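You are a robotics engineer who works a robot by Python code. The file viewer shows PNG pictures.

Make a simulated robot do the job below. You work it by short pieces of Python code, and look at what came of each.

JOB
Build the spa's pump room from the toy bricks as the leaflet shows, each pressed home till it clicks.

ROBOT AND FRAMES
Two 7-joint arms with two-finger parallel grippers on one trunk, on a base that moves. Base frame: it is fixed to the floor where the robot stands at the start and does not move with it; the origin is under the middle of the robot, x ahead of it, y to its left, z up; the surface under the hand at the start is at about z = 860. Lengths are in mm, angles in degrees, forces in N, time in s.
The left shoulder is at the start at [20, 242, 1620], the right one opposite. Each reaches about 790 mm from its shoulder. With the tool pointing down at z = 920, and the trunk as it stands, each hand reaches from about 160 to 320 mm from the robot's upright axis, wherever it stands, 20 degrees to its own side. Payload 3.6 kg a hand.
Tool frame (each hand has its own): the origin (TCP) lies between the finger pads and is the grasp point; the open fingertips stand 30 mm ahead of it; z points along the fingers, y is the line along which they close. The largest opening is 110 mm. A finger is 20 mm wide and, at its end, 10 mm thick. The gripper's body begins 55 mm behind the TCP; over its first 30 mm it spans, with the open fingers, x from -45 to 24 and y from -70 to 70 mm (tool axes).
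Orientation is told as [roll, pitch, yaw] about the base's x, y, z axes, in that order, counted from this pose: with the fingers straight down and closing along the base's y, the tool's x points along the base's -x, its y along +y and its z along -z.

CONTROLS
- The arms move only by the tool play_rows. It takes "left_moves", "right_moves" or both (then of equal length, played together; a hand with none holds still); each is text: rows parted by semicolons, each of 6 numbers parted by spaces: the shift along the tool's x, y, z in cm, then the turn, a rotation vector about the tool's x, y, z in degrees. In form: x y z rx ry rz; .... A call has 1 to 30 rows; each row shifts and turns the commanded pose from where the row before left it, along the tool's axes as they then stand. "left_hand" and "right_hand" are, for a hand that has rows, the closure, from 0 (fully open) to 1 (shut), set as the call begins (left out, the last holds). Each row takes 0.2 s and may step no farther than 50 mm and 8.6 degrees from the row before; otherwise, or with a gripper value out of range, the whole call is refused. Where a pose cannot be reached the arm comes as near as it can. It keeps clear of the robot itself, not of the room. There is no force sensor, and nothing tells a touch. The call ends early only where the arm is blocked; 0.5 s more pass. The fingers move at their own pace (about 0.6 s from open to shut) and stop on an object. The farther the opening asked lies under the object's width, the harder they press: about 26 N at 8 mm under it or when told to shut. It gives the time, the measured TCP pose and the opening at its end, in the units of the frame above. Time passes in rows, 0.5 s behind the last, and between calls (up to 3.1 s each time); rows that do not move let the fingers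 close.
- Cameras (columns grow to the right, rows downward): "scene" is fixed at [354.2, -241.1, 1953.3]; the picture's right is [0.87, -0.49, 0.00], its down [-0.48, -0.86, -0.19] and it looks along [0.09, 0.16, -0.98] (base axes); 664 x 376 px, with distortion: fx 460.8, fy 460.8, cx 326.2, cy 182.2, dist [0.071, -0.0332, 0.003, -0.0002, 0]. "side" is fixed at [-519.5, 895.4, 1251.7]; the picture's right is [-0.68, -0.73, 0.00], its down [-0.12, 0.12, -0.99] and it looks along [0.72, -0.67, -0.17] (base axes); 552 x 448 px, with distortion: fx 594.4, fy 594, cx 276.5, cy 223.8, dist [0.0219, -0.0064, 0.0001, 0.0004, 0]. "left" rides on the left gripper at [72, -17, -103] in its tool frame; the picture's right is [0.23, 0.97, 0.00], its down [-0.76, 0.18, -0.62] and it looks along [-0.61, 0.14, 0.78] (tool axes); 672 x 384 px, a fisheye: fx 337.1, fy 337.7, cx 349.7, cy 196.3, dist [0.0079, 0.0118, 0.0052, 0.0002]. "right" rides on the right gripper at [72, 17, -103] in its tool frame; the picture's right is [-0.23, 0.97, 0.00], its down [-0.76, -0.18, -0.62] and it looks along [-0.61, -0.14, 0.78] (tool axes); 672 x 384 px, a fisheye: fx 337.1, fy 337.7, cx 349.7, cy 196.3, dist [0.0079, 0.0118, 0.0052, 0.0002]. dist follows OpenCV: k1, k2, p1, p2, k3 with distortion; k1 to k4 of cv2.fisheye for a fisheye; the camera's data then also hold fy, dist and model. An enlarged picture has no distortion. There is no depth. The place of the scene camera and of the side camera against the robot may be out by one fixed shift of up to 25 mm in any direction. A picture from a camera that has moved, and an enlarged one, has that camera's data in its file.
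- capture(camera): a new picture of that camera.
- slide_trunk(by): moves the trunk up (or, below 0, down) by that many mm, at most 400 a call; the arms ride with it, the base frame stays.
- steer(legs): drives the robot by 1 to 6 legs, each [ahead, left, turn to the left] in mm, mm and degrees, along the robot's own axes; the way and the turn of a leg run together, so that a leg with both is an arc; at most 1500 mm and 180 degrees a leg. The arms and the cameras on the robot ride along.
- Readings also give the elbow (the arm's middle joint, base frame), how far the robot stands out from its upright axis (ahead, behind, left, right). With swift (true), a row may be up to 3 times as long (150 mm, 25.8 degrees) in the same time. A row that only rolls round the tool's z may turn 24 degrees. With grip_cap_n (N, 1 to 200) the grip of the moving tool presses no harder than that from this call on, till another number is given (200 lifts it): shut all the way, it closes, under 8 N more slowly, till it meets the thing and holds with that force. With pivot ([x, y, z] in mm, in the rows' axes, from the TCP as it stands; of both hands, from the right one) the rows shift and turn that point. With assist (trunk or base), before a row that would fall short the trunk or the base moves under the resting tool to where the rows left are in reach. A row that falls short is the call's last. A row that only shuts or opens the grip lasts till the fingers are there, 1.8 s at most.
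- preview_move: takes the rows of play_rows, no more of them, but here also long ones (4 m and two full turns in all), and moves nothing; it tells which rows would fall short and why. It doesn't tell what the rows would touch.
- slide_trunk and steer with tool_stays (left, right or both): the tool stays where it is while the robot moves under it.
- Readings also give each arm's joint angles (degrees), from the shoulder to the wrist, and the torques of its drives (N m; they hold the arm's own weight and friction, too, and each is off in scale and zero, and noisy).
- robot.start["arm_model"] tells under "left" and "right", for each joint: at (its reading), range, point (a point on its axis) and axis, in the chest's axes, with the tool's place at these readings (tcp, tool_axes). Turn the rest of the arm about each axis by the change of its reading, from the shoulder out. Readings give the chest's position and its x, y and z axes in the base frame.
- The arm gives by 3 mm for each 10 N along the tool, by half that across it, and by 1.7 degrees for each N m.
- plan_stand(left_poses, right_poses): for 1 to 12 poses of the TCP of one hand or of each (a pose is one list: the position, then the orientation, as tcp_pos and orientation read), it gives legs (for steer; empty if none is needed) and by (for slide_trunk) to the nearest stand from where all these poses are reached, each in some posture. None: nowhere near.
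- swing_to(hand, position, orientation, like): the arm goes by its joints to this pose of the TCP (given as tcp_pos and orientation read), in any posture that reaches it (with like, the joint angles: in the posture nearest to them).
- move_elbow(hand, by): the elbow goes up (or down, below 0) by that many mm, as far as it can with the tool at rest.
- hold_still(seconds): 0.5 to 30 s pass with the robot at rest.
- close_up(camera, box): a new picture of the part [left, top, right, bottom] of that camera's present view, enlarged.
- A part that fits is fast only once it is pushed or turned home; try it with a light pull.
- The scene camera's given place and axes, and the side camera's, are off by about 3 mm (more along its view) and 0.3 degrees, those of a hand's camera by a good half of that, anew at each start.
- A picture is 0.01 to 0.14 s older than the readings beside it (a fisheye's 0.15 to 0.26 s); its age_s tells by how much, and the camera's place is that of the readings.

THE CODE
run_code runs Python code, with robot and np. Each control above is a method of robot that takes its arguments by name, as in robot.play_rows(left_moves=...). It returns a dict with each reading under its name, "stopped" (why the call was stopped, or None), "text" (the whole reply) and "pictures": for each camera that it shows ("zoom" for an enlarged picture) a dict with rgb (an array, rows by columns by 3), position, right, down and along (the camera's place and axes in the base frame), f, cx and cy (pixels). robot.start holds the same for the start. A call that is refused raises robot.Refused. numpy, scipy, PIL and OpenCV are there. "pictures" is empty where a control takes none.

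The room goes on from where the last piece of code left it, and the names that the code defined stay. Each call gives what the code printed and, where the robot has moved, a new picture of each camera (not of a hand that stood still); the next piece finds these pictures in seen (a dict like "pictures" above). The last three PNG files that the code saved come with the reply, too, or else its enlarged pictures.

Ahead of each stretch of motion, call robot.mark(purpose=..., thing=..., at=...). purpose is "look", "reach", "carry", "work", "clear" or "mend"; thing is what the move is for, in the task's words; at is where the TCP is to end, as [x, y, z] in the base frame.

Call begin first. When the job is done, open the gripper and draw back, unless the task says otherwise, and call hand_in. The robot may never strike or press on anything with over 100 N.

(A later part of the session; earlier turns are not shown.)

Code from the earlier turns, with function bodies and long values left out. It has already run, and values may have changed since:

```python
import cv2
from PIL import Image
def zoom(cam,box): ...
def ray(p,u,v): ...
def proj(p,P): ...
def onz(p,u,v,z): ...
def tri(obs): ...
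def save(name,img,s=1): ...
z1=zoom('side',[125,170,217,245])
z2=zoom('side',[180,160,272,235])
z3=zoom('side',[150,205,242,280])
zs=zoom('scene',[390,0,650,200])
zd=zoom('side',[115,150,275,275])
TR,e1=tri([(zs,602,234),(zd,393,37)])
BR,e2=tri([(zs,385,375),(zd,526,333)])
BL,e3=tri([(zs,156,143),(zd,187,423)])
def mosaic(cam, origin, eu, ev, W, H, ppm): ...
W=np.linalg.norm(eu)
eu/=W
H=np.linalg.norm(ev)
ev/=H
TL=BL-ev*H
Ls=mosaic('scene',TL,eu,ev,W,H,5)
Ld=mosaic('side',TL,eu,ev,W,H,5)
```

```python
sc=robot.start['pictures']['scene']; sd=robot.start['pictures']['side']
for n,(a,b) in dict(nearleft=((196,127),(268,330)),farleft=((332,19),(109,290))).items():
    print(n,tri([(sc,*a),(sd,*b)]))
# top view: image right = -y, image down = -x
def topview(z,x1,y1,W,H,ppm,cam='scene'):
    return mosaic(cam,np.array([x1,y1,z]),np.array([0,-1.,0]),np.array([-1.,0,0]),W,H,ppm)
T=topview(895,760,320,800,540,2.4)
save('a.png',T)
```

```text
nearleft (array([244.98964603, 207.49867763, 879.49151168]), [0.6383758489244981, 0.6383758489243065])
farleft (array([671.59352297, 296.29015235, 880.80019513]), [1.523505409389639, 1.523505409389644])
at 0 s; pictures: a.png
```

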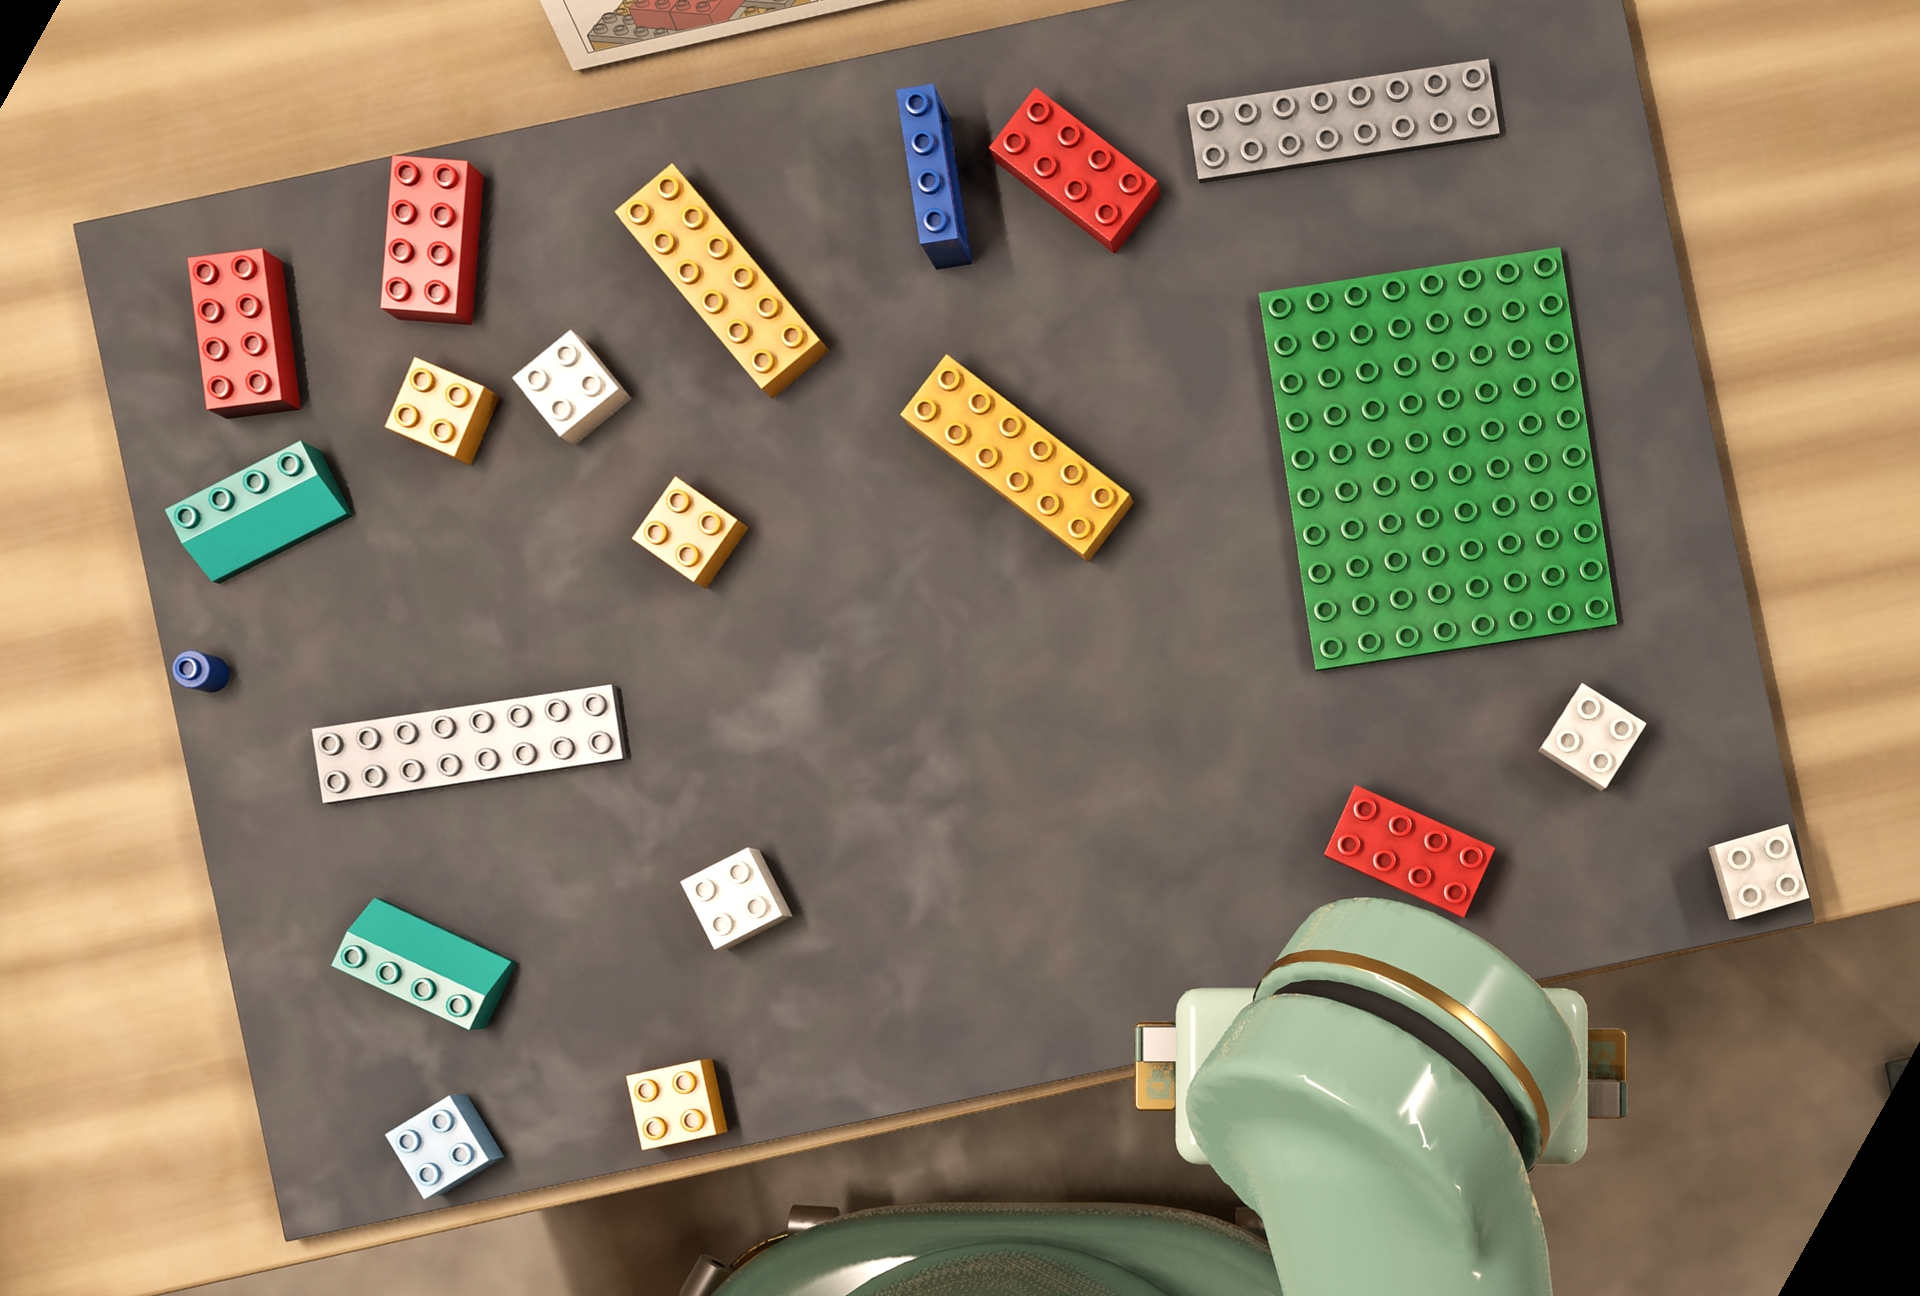

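View /workdir/runs/start0/a.png

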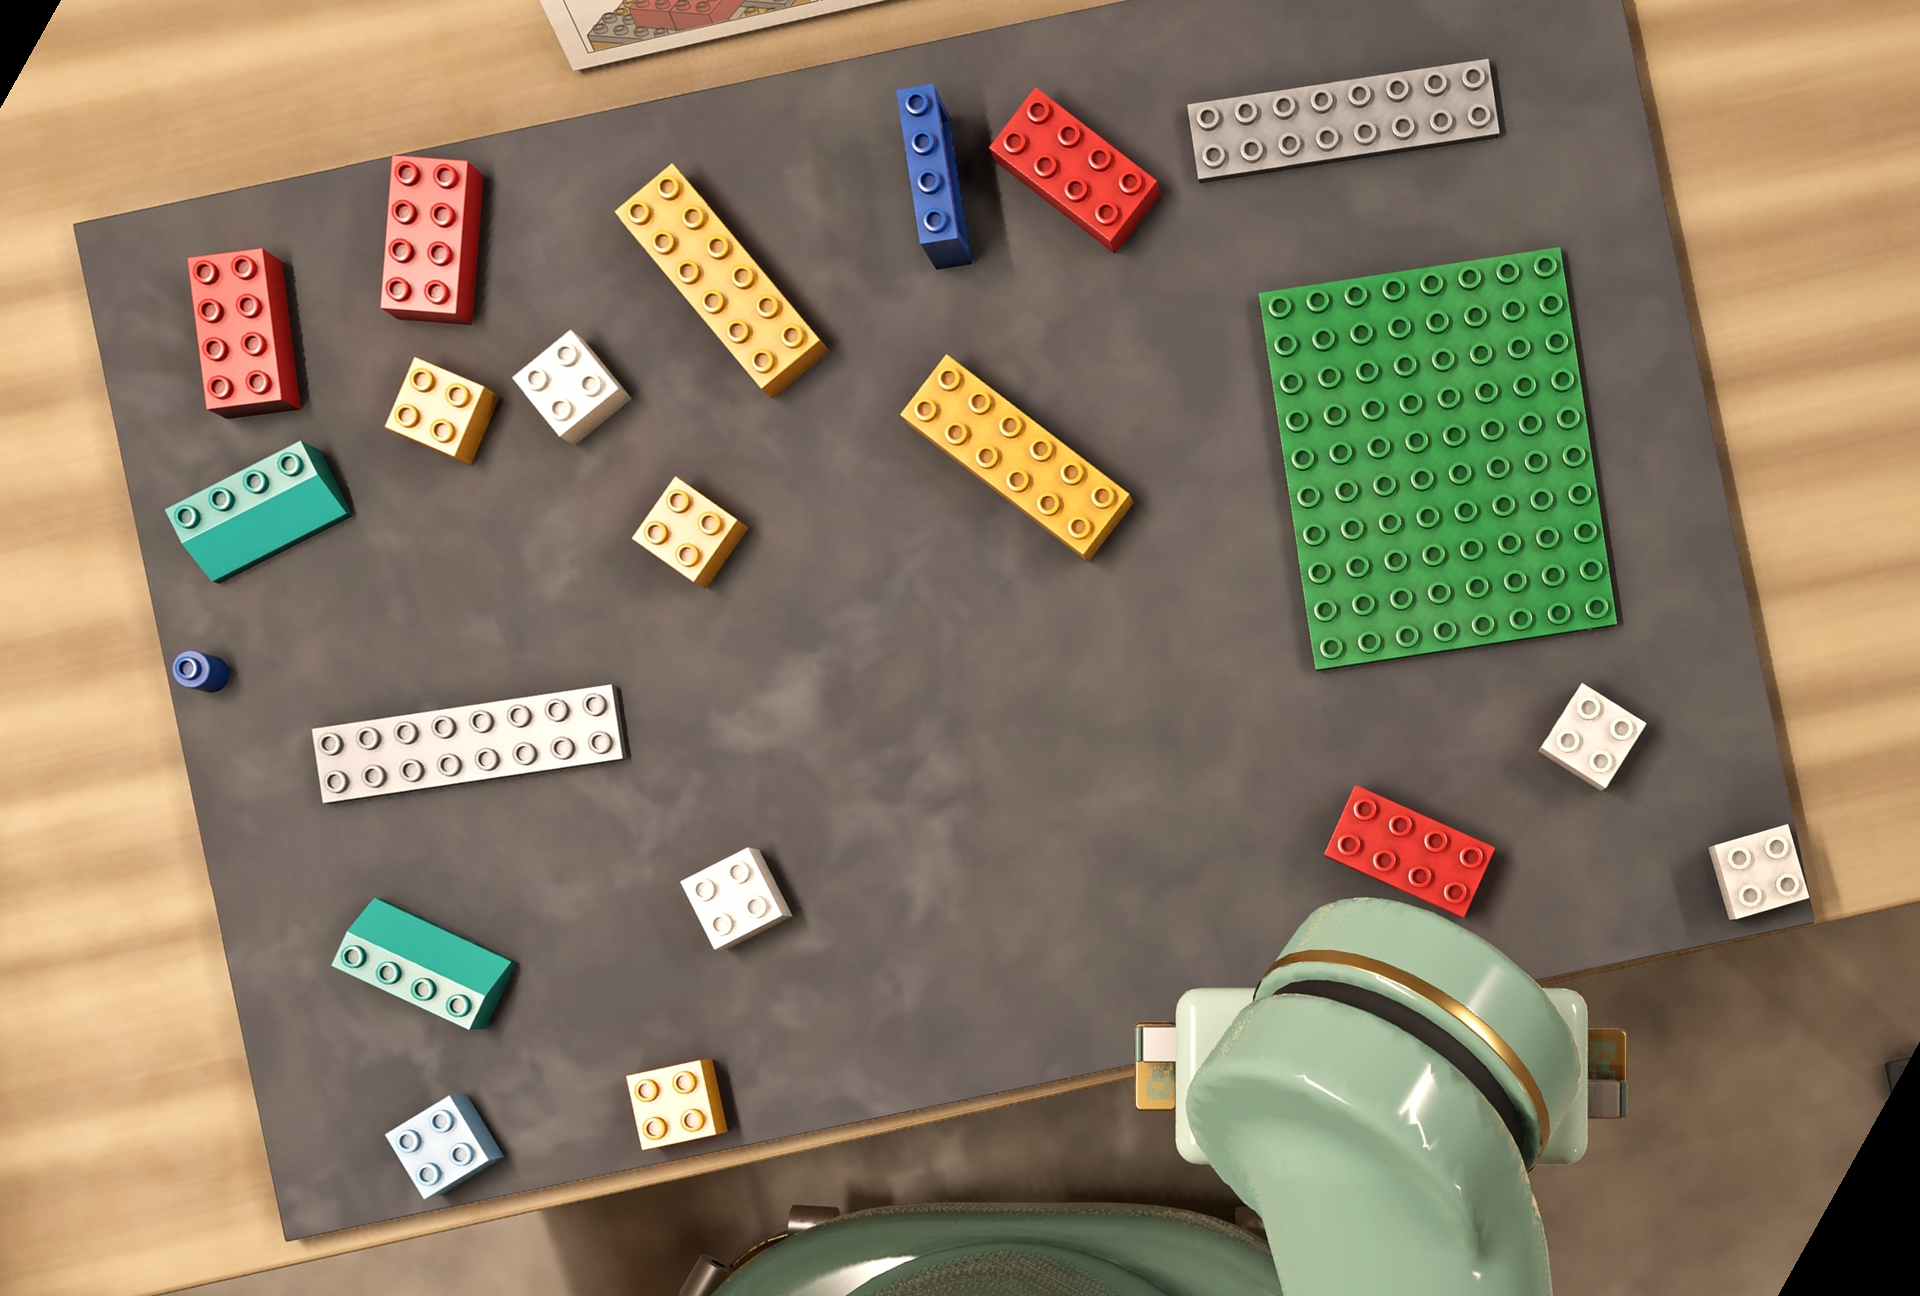

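```python
import pprint
pprint.pprint(robot.start['arm_model'])
print([m for m in dir(robot) if not m.startswith('_')])
import time
```

```text
{'left': {'at': [-1.47, 20.69, 17.66, 98.29, 66.77, -128.57, 32.49],
          'axis': [[0.0, -1.0, -0.0001],
                   [0.9997, 0.0, -0.0255],
                   [0.0238, -0.3535, 0.9351],
                   [0.2946, -0.8914, -0.3444],
                   [-0.9488, -0.2298, -0.2168],
                   [-0.4647, -0.7303, 0.5008],
                   [0.0005, 0.0005, 1.0]],
          'point': [[19.6, 173.6, 0.3],
                    [19.6, 241.6, 0.3],
                    [17.4, 274.7, -87.3],
                    [40.1, 360.1, -289.1],
                    [130.8, 392.7, -295.7],
                    [316.6, 437.7, -253.3],
                    [316.6, 437.7, -308.3]],
          'range': [[-66.0, 170.0],
                    [-23.0, 147.0],
                    [-147.0, 147.0],
                    [2.0, 144.0],
                    [-164.0, 164.0],
                    [-164.0, 164.0],
                    [-172.0, 172.0]],
          'slides': [False, False, False, False, False, False, False],
          'tcp': [316.5, 437.6, -443.3],
          'tool_axes': [[-1.0, -0.0002, 0.0005],
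                        [-0.0002, 1.0, -0.0005],
                        [-0.0005, -0.0005, -1.0]]},
 'right': {'at': [0.09, 9.04, -8.01, 103.6, 54.94, -128.08, 55.83],
           'axis': [[0.0, -1.0, -0.0001],
                    [-1.0, 0.0, -0.0019],
                    [0.0018, -0.157, -0.9876],
                    [0.1391, -0.9779, 0.1558],
                    [0.9621, 0.1707, 0.2128],
                    [0.7167, -0.4863, -0.4998],
                    [0.0005, 0.0, -1.0]],
           'point': [[19.6, -173.8, 0.2],
                     [19.6, -241.8, 0.2],
                     [19.8, -256.5, -92.2],
                     [49.1, -286.8, -308.5],
                     [144.6, -274.6, -317.0],
                     [333.0, -241.2, -275.3],
                     [333.0, -241.1, -330.3]],
           'range': [[-66.0, 170.0],
                     [-23.0, 147.0],
                     [-147.0, 147.0],
                     [2.0, 144.0],
                     [-164.0, 164.0],
                     [-164.0, 164.0],
                     [-172.0, 172.0]],
           'slides': [False, False, False, False, False, False, False],
           'tcp': [333.1, -241.1, -465.3],
           'tool_axes': [[-1.0, 0.0, -0.0005],
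                         [0.0, 1.0, 0.0],
                         [0.0005, 0.0, -1.0]]}}
['Refused', 'start']
at 0 s; pictures: none, as the robot has not moved
```

```python
z=zoom('scene',[0,120,400,376]); save('a.png',z['rgb'],1.8); zb=z
z=zoom('side',[250,200,552,448]); save('b.png',z['rgb'],1.8); zb2=z
save('c.png',robot.start['pictures']['left']['rgb'],1.8)
```

```text
at 0 s; pictures: a.png, b.png, c.png
```

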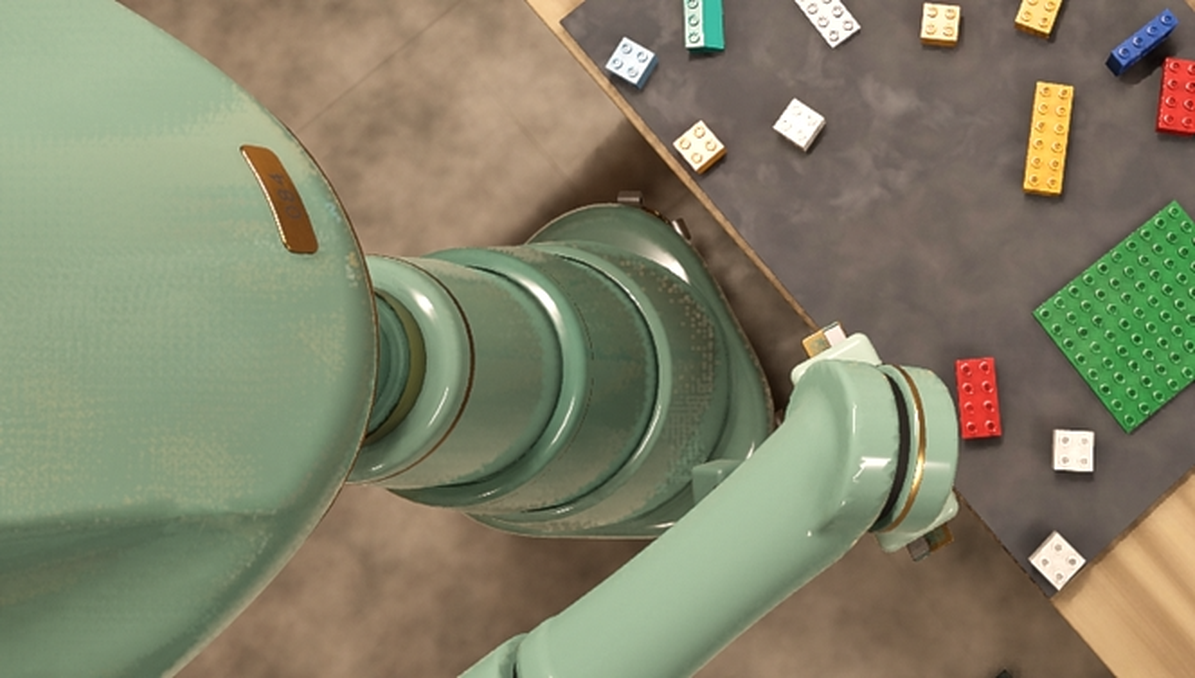

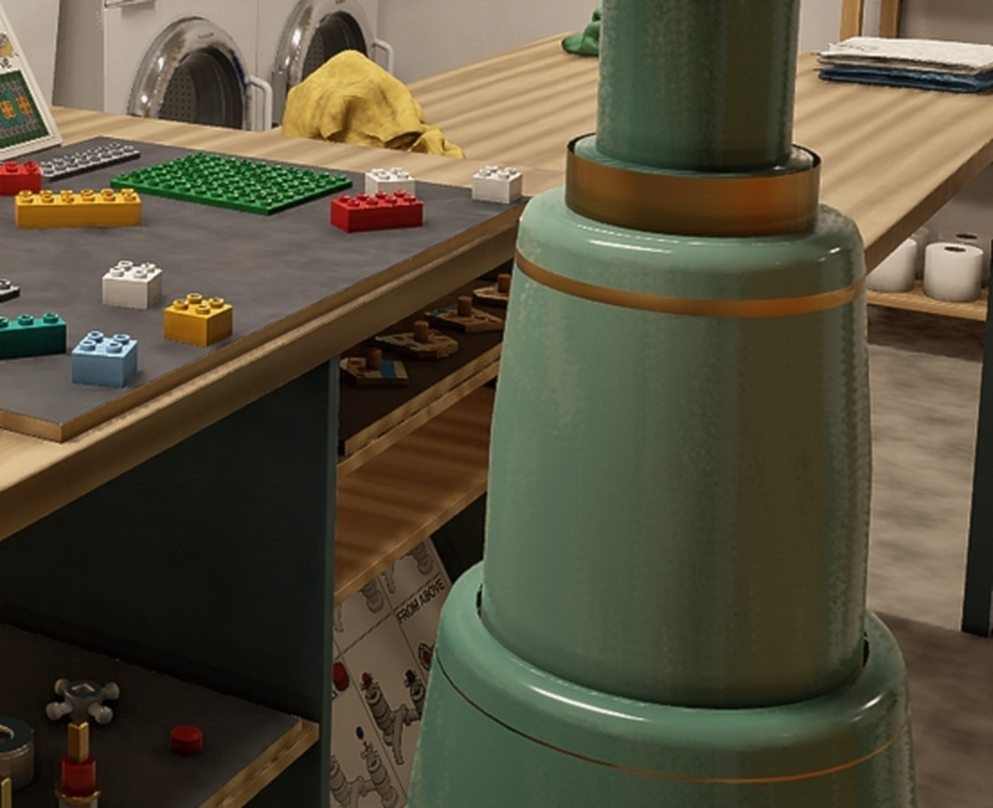

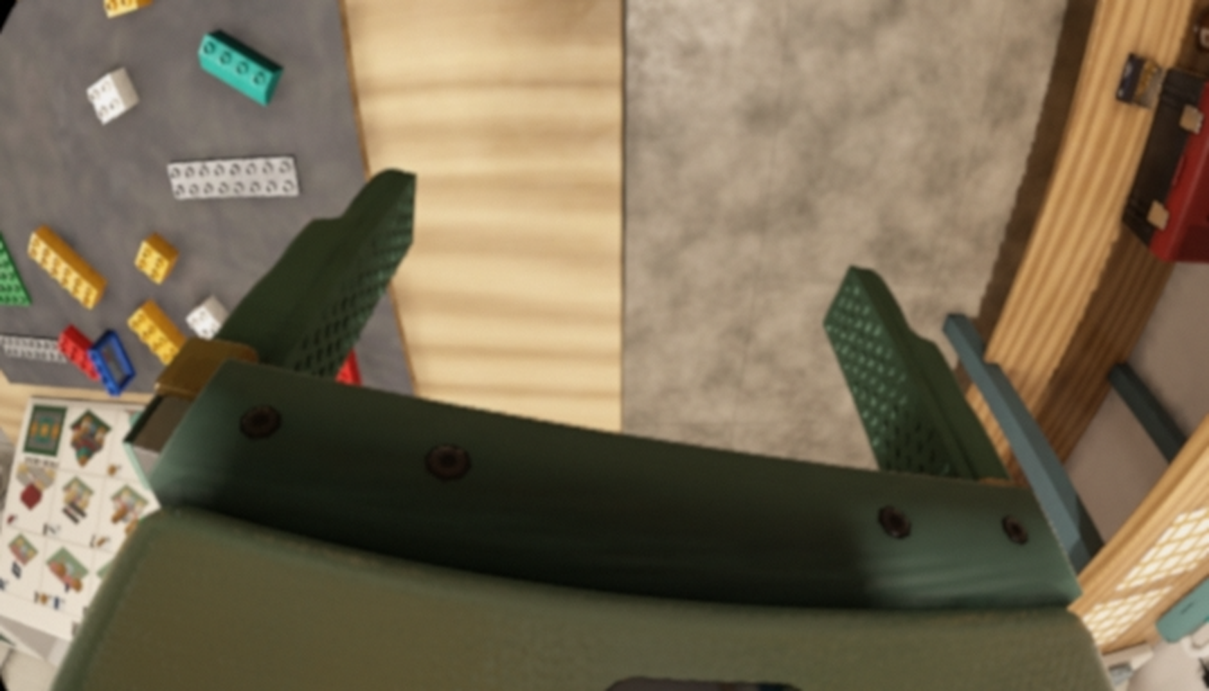

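```python
zR=zoom('right',[290,70,430,250]); save('a.png',zR['rgb'],2)
print({a:b for a,b in zR.items() if a!='rgb'})
zS=zoom('side',[230,265,322,340]); save('b.png',zS['rgb'],2.4)
zL=zoom('left',[40,10,180,120]); save('c.png',zL['rgb'],2)
print({a:b for a,b in zL.items() if a!='rgb'})
```

```text
{'position': array([ 261. , -223. , 1259.4]), 'right': array([ 0.2271,  0.9738, -0.0018]), 'down': array([ 0.7611, -0.1763,  0.6243]), 'along': array([ 0.6076, -0.143 , -0.7812]), 'f': 1193.8, 'cx': 295.9, 'cy': 476.6, 'age_s': 0.235}
{'position': array([ 243.8,  420.3, 1278.5]), 'right': array([-2.267e-01,  9.740e-01, -1.000e-04]), 'down': array([0.7628, 0.1776, 0.6217]), 'along': array([ 0.6056,  0.1408, -0.7832]), 'f': 742.4, 'cx': 1086.8, 'cy': 755.4, 'age_s': 0.224}
at 0 s; pictures: a.png, b.png, c.png
```

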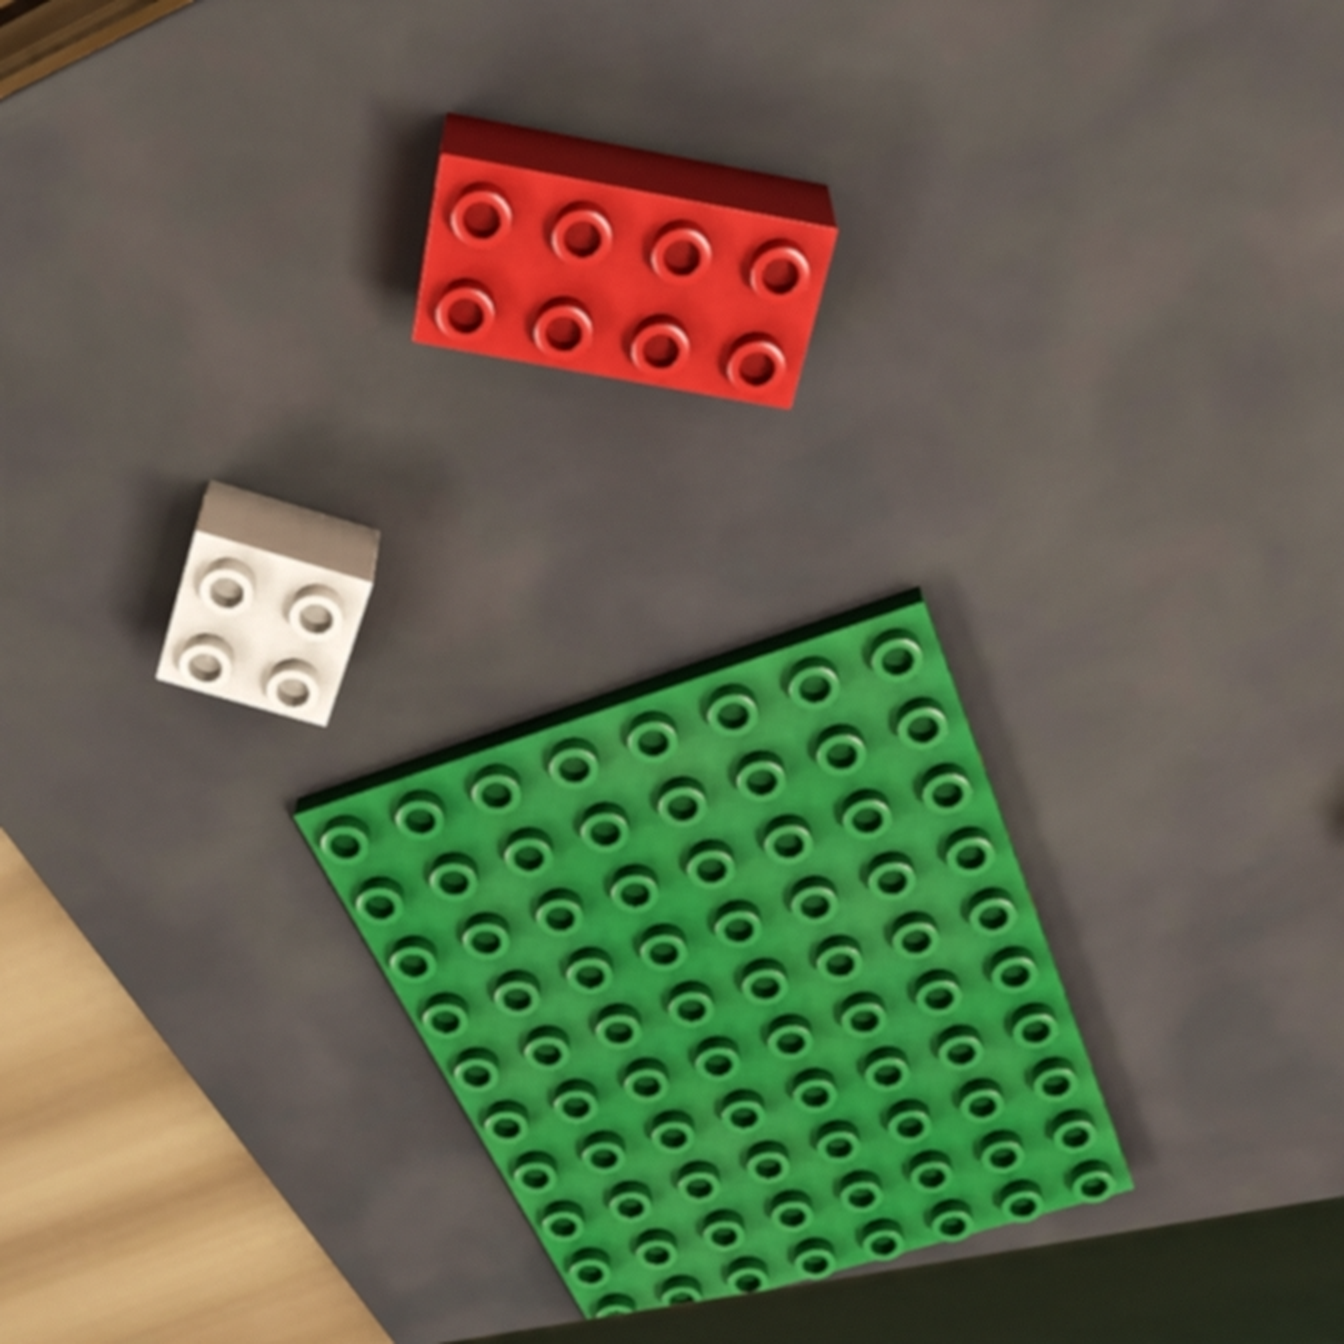

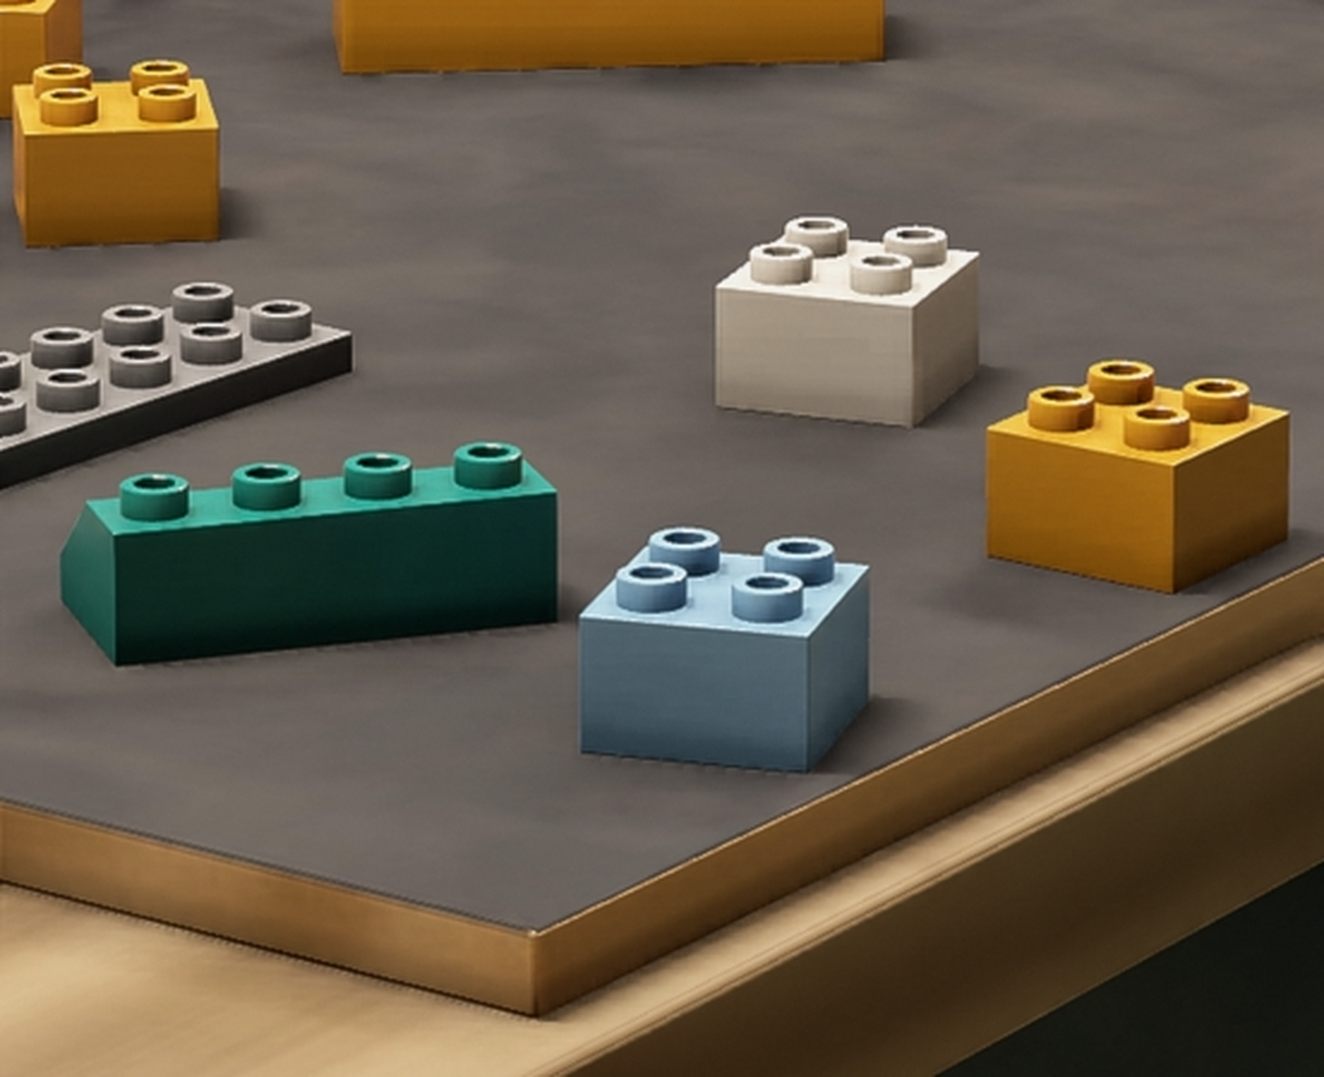

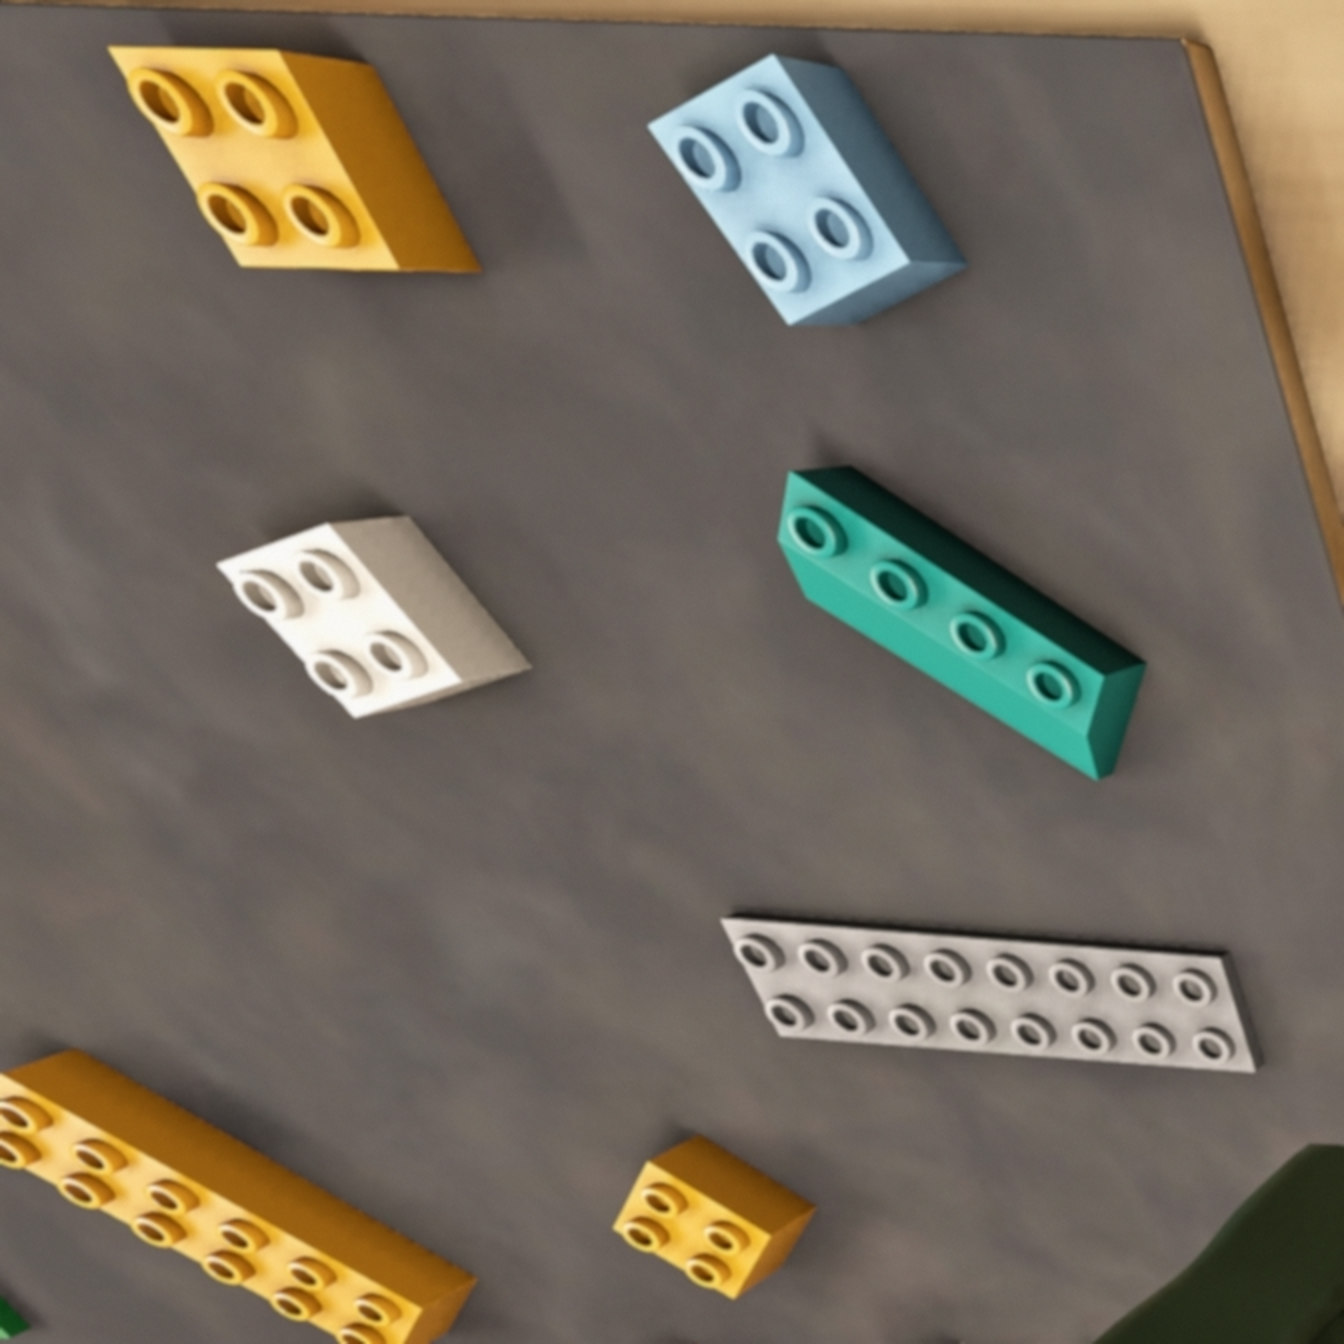

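```python
lib=r'''
import numpy as np, cv2
from scipy.spatial.transform import Rotation as Rot
from scipy.optimize import least_squares
from scipy.ndimage import map_coordinates, gaussian_filter
G=dict(p=16.0,gap=0.1,H=19.2,Hp=6.4,Hb=6.4,rs=4.7,ri=2.9,hs=4.5,lip=5.0,rr=7.9)
def Rz(d):
    a=np.radians(d);c,s=np.cos(a),np.sin(a);return np.array([[c,-s,0],[s,c,0],[0,0,1.]])
def mkT(R,t):
    T=np.eye(4);T[:3,:3]=R;T[:3,3]=t;return T
def Txy(x,y,z,yaw): return mkT(Rz(yaw),[x,y,z])
def dT(v): return mkT(Rot.from_rotvec(np.radians(v[3:6])).as_matrix(),v[:3])
def inv(T):
    return mkT(T[:3,:3].T,-T[:3,:3].T@T[:3,3])
def app(T,P): return P@T[:3,:3].T+T[:3,3]
def logT(T): return np.r_[T[:3,3],np.degrees(Rot.from_matrix(T[:3,:3]).as_rotvec())]
def yawof(T): return np.degrees(np.arctan2(T[1,0]-T[0,1],T[0,0]+T[1,1]))
def camT(p):
    R=np.array([p['right'],p['down'],p['along']]).T
    u,_,vt=np.linalg.svd(R);return mkT(u@vt,p['position'])
KIND=dict(b22=(2,2),b24=(4,2),b26=(6,2),p28=(8,2),base=(10,8),win=(4,1),slope=(4,2),round=(1,1))
def hgt(kind,g=None):
    g=g or G
    return dict(p28=g['Hp'],base=g['Hb'],win=2*g['H']).get(kind,g['H'])
def studs(kind,g=None):
    g=g or G
    nx,ny=KIND[kind]
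    s=[((i-(nx-1)/2)*g['p'],(j-(ny-1)/2)*g['p']) for i in range(nx) for j in range(ny)]
    if kind=='slope': s=[q for q in s if q[1]>0]
    return np.array(s)
def model(kind,g=None,step=1.5,nc=16):
    g=g or G
    nx,ny=KIND[kind];a=nx*g['p']/2-g['gap'];b=ny*g['p']/2-g['gap'];h=hgt(kind,g)
    a0=nx*8.;b0=ny*8.;h0=dict(p28=6.4,base=6.4,win=38.4).get(kind,19.2)
    P=[];D=[];K=[]
    def line(p,q,L,k):
        p=np.array(p,float);q=np.array(q,float);n=max(2,int((L-2)/step))
        t=np.linspace(1/L,1-1/L,n)
        P.append(p+t[:,None]*(q-p));D.append(np.tile((q-p)/np.linalg.norm(q-p),(n,1)));K.append(np.full(n,k))
    def circ(c,r,z,n,k):
        t=(np.arange(n)+.5)*2*np.pi/n
        P.append(np.stack([c[0]+r*np.cos(t),c[1]+r*np.sin(t),np.full(n,z)],1));D.append(np.stack([-np.sin(t),np.cos(t),0*t],1));K.append(np.full(n,k))
    # kinds: 0 top edge, 1 upright edge, 2 bottom edge, 3 stud outer rim, 4 stud inner rim
    if kind=='round':
        circ((0,0),g['rr'],h,32,0);circ((0,0),g['rr'],0,32,2)
    elif kind=='slope':
        l=g['lip']
        for s in(-1,1):
            line((s*a,0,h),(s*a,b,h),16,0);line((s*a,0,h),(s*a,-b,l),20,0);line((s*a,-b,0),(s*a,b,0),32,2)
            line((s*a,b,0),(s*a,b,h),19,1);line((s*a,-b,0),(s*a,-b,l),5,1);line((-a,s*b,0),(a,s*b,0),64,2)
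        line((-a,b,h),(a,b,h),64,0);line((-a,0,h),(a,0,h),64,0);line((-a,-b,l),(a,-b,l),64,0)
    else:
        for s in(-1,1):
            for z,k in((h,0),(0,2)):
                line((-a,s*b,z),(a,s*b,z),2*a0,k);line((s*a,-b,z),(s*a,b,z),2*b0,k)
            for s2 in(-1,1): line((s*a,s2*b,0),(s*a,s2*b,h),h0,1)
    for c in studs(kind,g):
        circ(c,g['rs'],h+g['hs'],nc,3);circ(c,g['ri'],h+g['hs'],nc,4)
    return np.concatenate(P),np.concatenate(D),np.concatenate(K)
def box_solid(lo,hi):
    return (np.vstack([np.eye(3),-np.eye(3)]),np.r_[hi,-np.array(lo,float)])
def prism(c,r,z0,z1,n=12):
    t=np.arange(n)*2*np.pi/n;A=np.stack([np.cos(t),np.sin(t),0*t],1)
    return (np.vstack([A,[0,0,1],[0,0,-1]]),np.r_[A[:,:2]@np.array(c)+r,z1,-z0])
def solids(kind):
    g=G;nx,ny=KIND[kind];a=nx*g['p']/2-g['gap'];b=ny*g['p']/2-g['gap'];h=hgt(kind)
    if kind=='round': S=[prism((0,0),g['rr']*0.985,0,h,24)]
    else:
        A,B=box_solid([-a,-b,0],[a,b,h])
        if kind=='slope':
            n=np.array([0,-(h-g['lip']),b]);n=n/np.linalg.norm(n);A=np.vstack([A,n]);B=np.r_[B,n@[0,0,h]]
        S=[(A,B)]
    S+=[prism(c,g['rs'],h-1,h+g['hs']) for c in studs(kind)]
    return S
def hidden(P,o,S,eps=0.04):
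    d=o-P;hid=np.zeros(len(P),bool)
    for A,B in S:
        num=(B-eps)[None]-P@A.T;den=d@A.T
        with np.errstate(divide='ignore',invalid='ignore'):
            t=num/den
        t1=np.where(den>1e-12,t,np.inf).min(1);t0=np.where(den<-1e-12,t,-np.inf).max(1)
        par=((np.abs(den)<=1e-12)&(num<0)).any(1)
        hid|=(np.maximum(t0,0)<np.minimum(t1,1))&~par
    return hid
def pin(p,C):
    return np.stack([p['f']*C[:,0]/C[:,2]+p['cx'],p['f']*C[:,1]/C[:,2]+p['cy']],1)
def prep(p,s=0.8):
    k='_im%g'%s
    if k not in p: p[k]=cv2.GaussianBlur(p['rgb'].astype(np.float32),(0,0),s)
    return p[k]
def samp(im,X,Y):
    sh=X.shape
    X=X.reshape(sh[0],-1).astype(np.float32);Y=Y.reshape(sh[0],-1).astype(np.float32)
    return cv2.remap(im,X,Y,cv2.INTER_CUBIC,borderMode=cv2.BORDER_REPLICATE).reshape(sh+(3,))
def project_edges(p,Tco,P,D):
    C=app(Tco,P);uv=pin(p,C);t=pin(p,C+0.05*D@Tco[:3,:3].T)-uv
    t/=np.linalg.norm(t,axis=1)[:,None]+1e-12
    return uv,t,np.stack([-t[:,1],t[:,0]],1),C[:,2]
def search(p,uv,t,n,R,thr=3.0):
    im=prep(p);s=np.arange(-R-1,R+1.01,0.5);w=np.array([-1.5,0,1.5])
    X=uv[:,0,None,None]+n[:,0,None,None]*s[None,:,None]+t[:,0,None,None]*w
    Y=uv[:,1,None,None]+n[:,1,None,None]*s[None,:,None]+t[:,1,None,None]*w
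    v=samp(im,X,Y).mean(2)
    g=np.linalg.norm(v[:,2:]-v[:,:-2],axis=2);ss=s[1:-1]
    pk=(g[:,1:-1]>=g[:,:-2])&(g[:,1:-1]>g[:,2:])
    sc=np.where(pk,np.sqrt(g[:,1:-1])*np.exp(-0.5*(ss[1:-1]/(0.8*R))**2),0)
    i=sc.argmax(1)+1;r=np.arange(len(uv))
    a,b,c=g[r,i-1],g[r,i],g[r,i+1]
    off=ss[i]+0.5*np.clip(0.5*(a-c)/(a-2*b+c-1e-9),-1,1)
    ok=(sc.max(1)>0)&(b>thr)
    return off,b,ok
def coarse(p,uv,n,R,wts=None,cap=10.):
    im=prep(p,1.5);gx=cv2.Sobel(im,cv2.CV_32F,1,0,ksize=3)/8;gy=cv2.Sobel(im,cv2.CV_32F,0,1,ksize=3)/8
    R=int(R);pad=R+2
    xx=np.pad((gx*gx).sum(2),pad);yy=np.pad((gy*gy).sum(2),pad);xy=np.pad((gx*gy).sum(2),pad)
    S=np.zeros((2*R+1,2*R+1),np.float32);h,w=gx.shape[:2]
    for k,((u,v),(a,b)) in enumerate(zip(np.round(uv).astype(int),n)):
        if not(0<=u<w and 0<=v<h): continue
        sl=(slice(v+pad-R,v+pad+R+1),slice(u+pad-R,u+pad+R+1))
        gn=np.sqrt(np.maximum(a*a*xx[sl]+b*b*yy[sl]+2*a*b*xy[sl],0));gt=np.sqrt(np.maximum(b*b*xx[sl]+a*a*yy[sl]-2*a*b*xy[sl],0))
        q=np.maximum(gn-gt,0);S+=(1 if wts is None else wts[k])*q/(q+cap*0.5)
    j,i=np.unravel_index(S.argmax(),S.shape)
    return np.array([i-R,j-R],float),S.max()/max(1,len(uv))
def draw(img,uv,col,s=1,r=1):
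    for u,v in uv:
        cv2.circle(img,(int(round(((u+.5)*s-.5)*16)),int(round(((v+.5)*s-.5)*16))),int(r*16),col,-1,cv2.LINE_AA,4)
'''
open('lib.py','w').write(lib);exec(lib)
def tv(u,v,z):
    P=np.array([760-v/2.4,320-u/2.4,895.]);o=sc['position'];return o+(P-o)*(z-o[2])/(P[2]-o[2])
init=dict(redA=('b24',(223.5,269.5),(238,384.5)),redB=('b24',(425.5,173.5),(416,290.5)),redC=('b24',(1026.5,125.5),(1119,197)),redD=('b24',(1355.5,826),(1463,874)),
 tealA=('slope',(186,516),(291,463)),tealB=('slope',(459,1005),(352,956)),
 orA=('b22',(415,397),(450.5,412)),orB=('b22',(668,516),(699,539)),orC=('b22',(650,1108.5),(689,1101)),
 whA=('b22',(552,366.5),(577,396.5)),whB=('b22',(722,880),(740.5,914.5)),whC=('b22',(1578,724),(1611,744.5)),whD=('b22',(1743.5,875.5),(1781.5,865.5)),
 lb=('b22',(425,1130),(445.5,1163)),rnd=('round',(188,668),(188.01,668)),win=('win',(916,102),(934,220)),
 greyA=('p28',(332.5,762),(598,723)),greyB=('p28',(1209.5,136),(1475.5,96)),longA=('b26',(653,199.5),(777,347.5)),longB=('b26',(936.5,393.5),(1091.5,511.5)),
 plate=('base',(1464,627.5),(1412,285.5)))
kind={k:v[0] for k,v in init.items()}
pose0={}
for k,(kd,a,b) in init.items():
    z=879.5+hgt(kd)+4.5
    A=tv(*a,z);B=tv(*b,z);yaw=np.degrees(np.arctan2(*(B-A)[[1,0]]));c=(A+B)/2
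    if kd=='slope': c=c-Rz(yaw)@[0,8,0]
    pose0[k]=np.array([c[0],c[1],yaw]);print(k,pose0[k].round(1),np.linalg.norm(B-A).round(2))
# rough shift of the fixed cameras from the hand cameras
for nm,z_,pt,k,loc in [('R',zR,(895/2,657/2),'plate',(-72,56,10.9)),('R',zR,(343/2,843/2),'plate',(-72,-56,10.9))]:
    P=app(Txy(*pose0[k][:2],879.5,pose0[k][2]),np.array(loc));print(P,onz(z_,*pt,P[2]),onz(z_,*pt,P[2]-10))
P=app(Txy(*pose0['greyA'][:2],879.5,pose0['greyA'][2]),np.array([-56,-8,10.9]));print(P,onz(zL,1193/2,986/2,P[2]),onz(zL,1193/2,986/2,P[2]-10))
```

```text
redA [ 621.7  220.3 -172.8] 47.92
redB [660.9 141.7 175.4] 48.53
redC [ 690.2 -127.9 -127.7] 48.34
redD [ 405.4 -267.  -114.1] 48.67
tealA [547.3 213.4 -63.2] 48.63
tealB [358.8 144.7  65.4] 48.66
orA [ 589.6  136.7 -112.9] 15.93
orB [ 538.8   33.1 -126.6] 15.96
orC [300.1  38.9 -79.1] 16.42
whA [ 599.1   82.3 -140.2] 16.15
whB [ 385.9   13.3 -151.8] 16.18
whC [ 453.3 -343.6 -121.8] 16.06
whD [ 397.  -413.   -75.3] 16.25
lb [ 282.8  135.7 -148.2] 16.06
rnd [480.7 237.9 -90. ] 0.0
win [ 684.1  -70.  -171.3] 48.45
greyA [451.  127.7 -81.6] 112.3
greyB [ 713.2 -239.4  -81.4] 112.57
longA [ 643.8   20.  -140. ] 79.83
longB [ 569.8 -103.6 -127.3] 80.54
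plate [ 570.7 -279.3    8.6] 144.76
[ 491.12898167 -234.79140492  890.4       ] [ 493.86785974 -221.91145302  890.4       ] [ 500.17864185 -221.8819531   880.4       ]
[ 507.96472709 -345.51880747  890.4       ] [ 511.06516903 -330.68795809  890.4       ] [ 517.84200288 -333.60633094  880.4       ]
[434.99040636 181.9848733  890.4       ] [431.76336088 201.56377841 890.4       ] [436.60652915 195.92769952 880.4       ]
at 0 s; pictures: none, as the robot has not moved
```

```python
lib2=r'''
def corners(kd):
    nx,ny=KIND[kd];h=hgt(kd)+G['hs']
    return np.array([[sx*nx*8,sy*ny*8,z] for sx in(-1,1) for sy in(-1,1) for z in(0,h)],float)
def zoom_pts(cam,base,P,margin=6,minw=None):
    uv=proj(base,P);h,w=base['rgb'].shape[:2]
    lo=uv.min(0)-margin;hi=uv.max(0)+margin
    mw=minw or w/6.
    c=(lo+hi)/2;s=np.maximum(hi-lo,[mw*0.55,mw*0.55])
    lo=np.maximum(c-s/2,0);hi=np.minimum(c+s/2,[w,h])
    if (hi-lo).min()<8: return None
    return zoom(cam,[lo[0],lo[1],hi[0],hi[1]])
def visible(kd,Tco,p,others=(),P=None):
    if P is None: P=model(kd)[0]
    o=inv(Tco)[:3,3]
    hid=hidden(P,o,solids(kd))
    for Tc2,S in others:
        T=inv(Tc2)@Tco
        hid|=hidden(app(T,P),inv(Tc2)[:3,3],S,eps=0.0)
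    C=app(Tco,P);uv=pin(p,C);h,w=p['rgb'].shape[:2]
    return ~hid&(C[:,2]>10)&(uv[:,0]>6)&(uv[:,0]<w-7)&(uv[:,1]>6)&(uv[:,1]<h-7)
'''
open('lib.py','a').write(lib2);exec(lib2)
B0=robot.start['pictures']
sh0=np.array([4,14,-9.])
camfix={c:(mkT(np.eye(3),sh0)@camT(B0[c]) if c in('scene','side') else camT(B0[c])) for c in B0}
pose={k:v+[sh0[0],sh0[1],0] for k,v in pose0.items()};zmat=870.5
def Tp(k): return Txy(pose[k][0],pose[k][1],zmat,pose[k][2])
vis_list=dict(scene=list(pose),side=[k for k in pose],right=['plate','redD','whC','whD','whB','tealB','greyA','orB','orA','whA','tealA','redA','redB'],left=['orC','lb','whB','tealB','greyA','orB','longB'])
OBS=[]
for c,ks in vis_list.items():
    for k in ks:
        Pw=app(Tp(k),corners(kind[k]))
        if c in('scene','side'): Pw=Pw-sh0
        z=zoom_pts(c,B0[c],Pw)
        if z is not None: OBS.append(dict(c=c,k=k,p=z))
print(len(OBS))
for o in OBS:
    Tco=inv(camfix[o['c']])@Tp(o['k']);P,D,K=model(kind[o['k']])
    oth=[(inv(camfix[o['c']])@Tp(k),solids(kind[k])) for k in pose if k!=o['k']] if o['c']=='side' else []
    v=visible(kind[o['k']],Tco,o['p'],oth,P);o['v']=v
    uv,t,n,dep=project_edges(o['p'],Tco,P[v],D[v])
    ppm=o['p']['f']/dep.mean();o['ppm']=ppm
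    s,q=coarse(o['p'],uv,n,7*ppm);o['s']=s
    print(o['c'],o['k'],v.sum(),round(ppm,1),(s/ppm).round(1),round(float(q),2))
```

```text
62
scene redA 472 2.5 [ 0.4 -1.2] 0.76
scene redB 472 2.6 [ 0.  -0.8] 0.73
scene redC 472 2.6 [ 0.  -0.8] 0.74
scene redD 443 2.8 [0. 0.] 0.78
scene tealA 369 2.5 [-0.4 -1.2] 0.78
scene tealB 369 2.6 [-0.4 -0.8] 0.76
scene orA 281 2.6 [ 0.  -1.2] 0.73
scene orB 282 2.6 [ 0.  -1.2] 0.75
scene orC 253 2.7 [-0.4 -0.8] 0.75
scene whA 281 2.6 [ 0.  -1.6] 0.67
scene whB 281 2.6 [-1.1 -1.5] 0.61
scene whC 281 2.8 [ 0.  -0.4] 0.79
scene whD 253 2.9 [0.  0.3] 0.77
scene lb 281 2.6 [-1.1 -0.8] 0.71
scene rnd 82 2.5 [-0.4 -1.2] 0.78
scene win 350 2.6 [ 0.4 -0.4] 0.72
scene greyA 830 2.5 [-0.4 -1.2] 0.72
scene greyB 810 2.5 [ 0.4 -0.4] 0.81
scene longA 664 2.6 [ 0.4 -0.8] 0.77
scene longB 663 2.6 [ 0.4 -0.8] 0.76
scene plate 3133 1.6 [ 0.  -0.6] 0.68
side redA 405 4.0 [-3.8 -1.5] 0.7
side redB 405 3.7 [-3.2 -1.6] 0.69
side redC 265 3.3 [-1.8 -2.1] 0.56
side redD 433 3.5 [-1.4 -2.3] 0.7
side tealA 307 4.1 [-4.1 -1.2] 0.7
side tealB 299 4.4 [-3.6 -1.1] 0.76
side orA 266 3.9 [-3.6 -1.6] 0.72
side orB 269 3.8 [-3.2 -1.6] 0.69
side orC 257 4.3 [-2.8 -1.4] 0.74
side whA 262 3.7 [-3.7 -1.6] 0.65
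side whB 260 4.1 [-3.2 -1.5] 0.65
side whC 207 3.3 [-1.2 -2.4] 0.61
side whD 258 3.3 [-1.5 -2.4] 0.62
side lb 265 4.6 [-3.5 -1.1] 0.73
side rnd 76 4.3 [-4.4 -1.2] 0.76
side win 290 3.4 [-1.8 -2.1] 0.66
side greyA 749 4.0 [-3.7 -1.2] 0.75
side greyB 673 3.1 [-0.6 -2.3] 0.56
side longA 560 3.6 [-2.5 -1.7] 0.66
side longB 626 3.5 [-2.3 -2. ] 0.65
side plate 2975 2.3 [-4.3 -2.1] 0.45
right plate 3096 3.5 [0.  4.9] 0.72
right redD 472 6.6 [-0.5  5.2] 0.74
right whC 255 5.9 [0.2 5.4] 0.77
right whD 281 6.3 [0.2 5.7] 0.65
right whB 281 5.6 [-0.9  4.3] 0.62
right tealB 365 4.1 [-3.2  4.9] 0.63
right greyA 821 3.2 [-2.2  4.3] 0.77
right orB 271 5.3 [-1.1  4.2] 0.68
right orA 270 4.2 [-1.4  3.6] 0.72
right whA 270 4.7 [-0.9  4.3] 0.75
right tealA 345 4.4 [-1.8  3.2] 0.6
right redA 441 3.9 [-2.3  3.6] 0.69
right redB 445 4.1 [-1.9  3.7] 0.57
left orC 245 4.6 [-1.5 -1.9] 0.76
left lb 224 6.4 [-0.9 -2.3] 0.69
left whB 271 3.8 [-0.8 -1.6] 0.7
left tealB 378 5.0 [-1.  -1.2] 0.66
left greyA 823 3.6 [-0.6 -1.4] 0.77
left orB 270 4.2 [-0.7 -1.4] 0.71
left longB 627 3.2 [-1.3 -1.9] 0.74
at 0 s; pictures: 129_zoom.png, 130_zoom.png, 131_zoom.png
```

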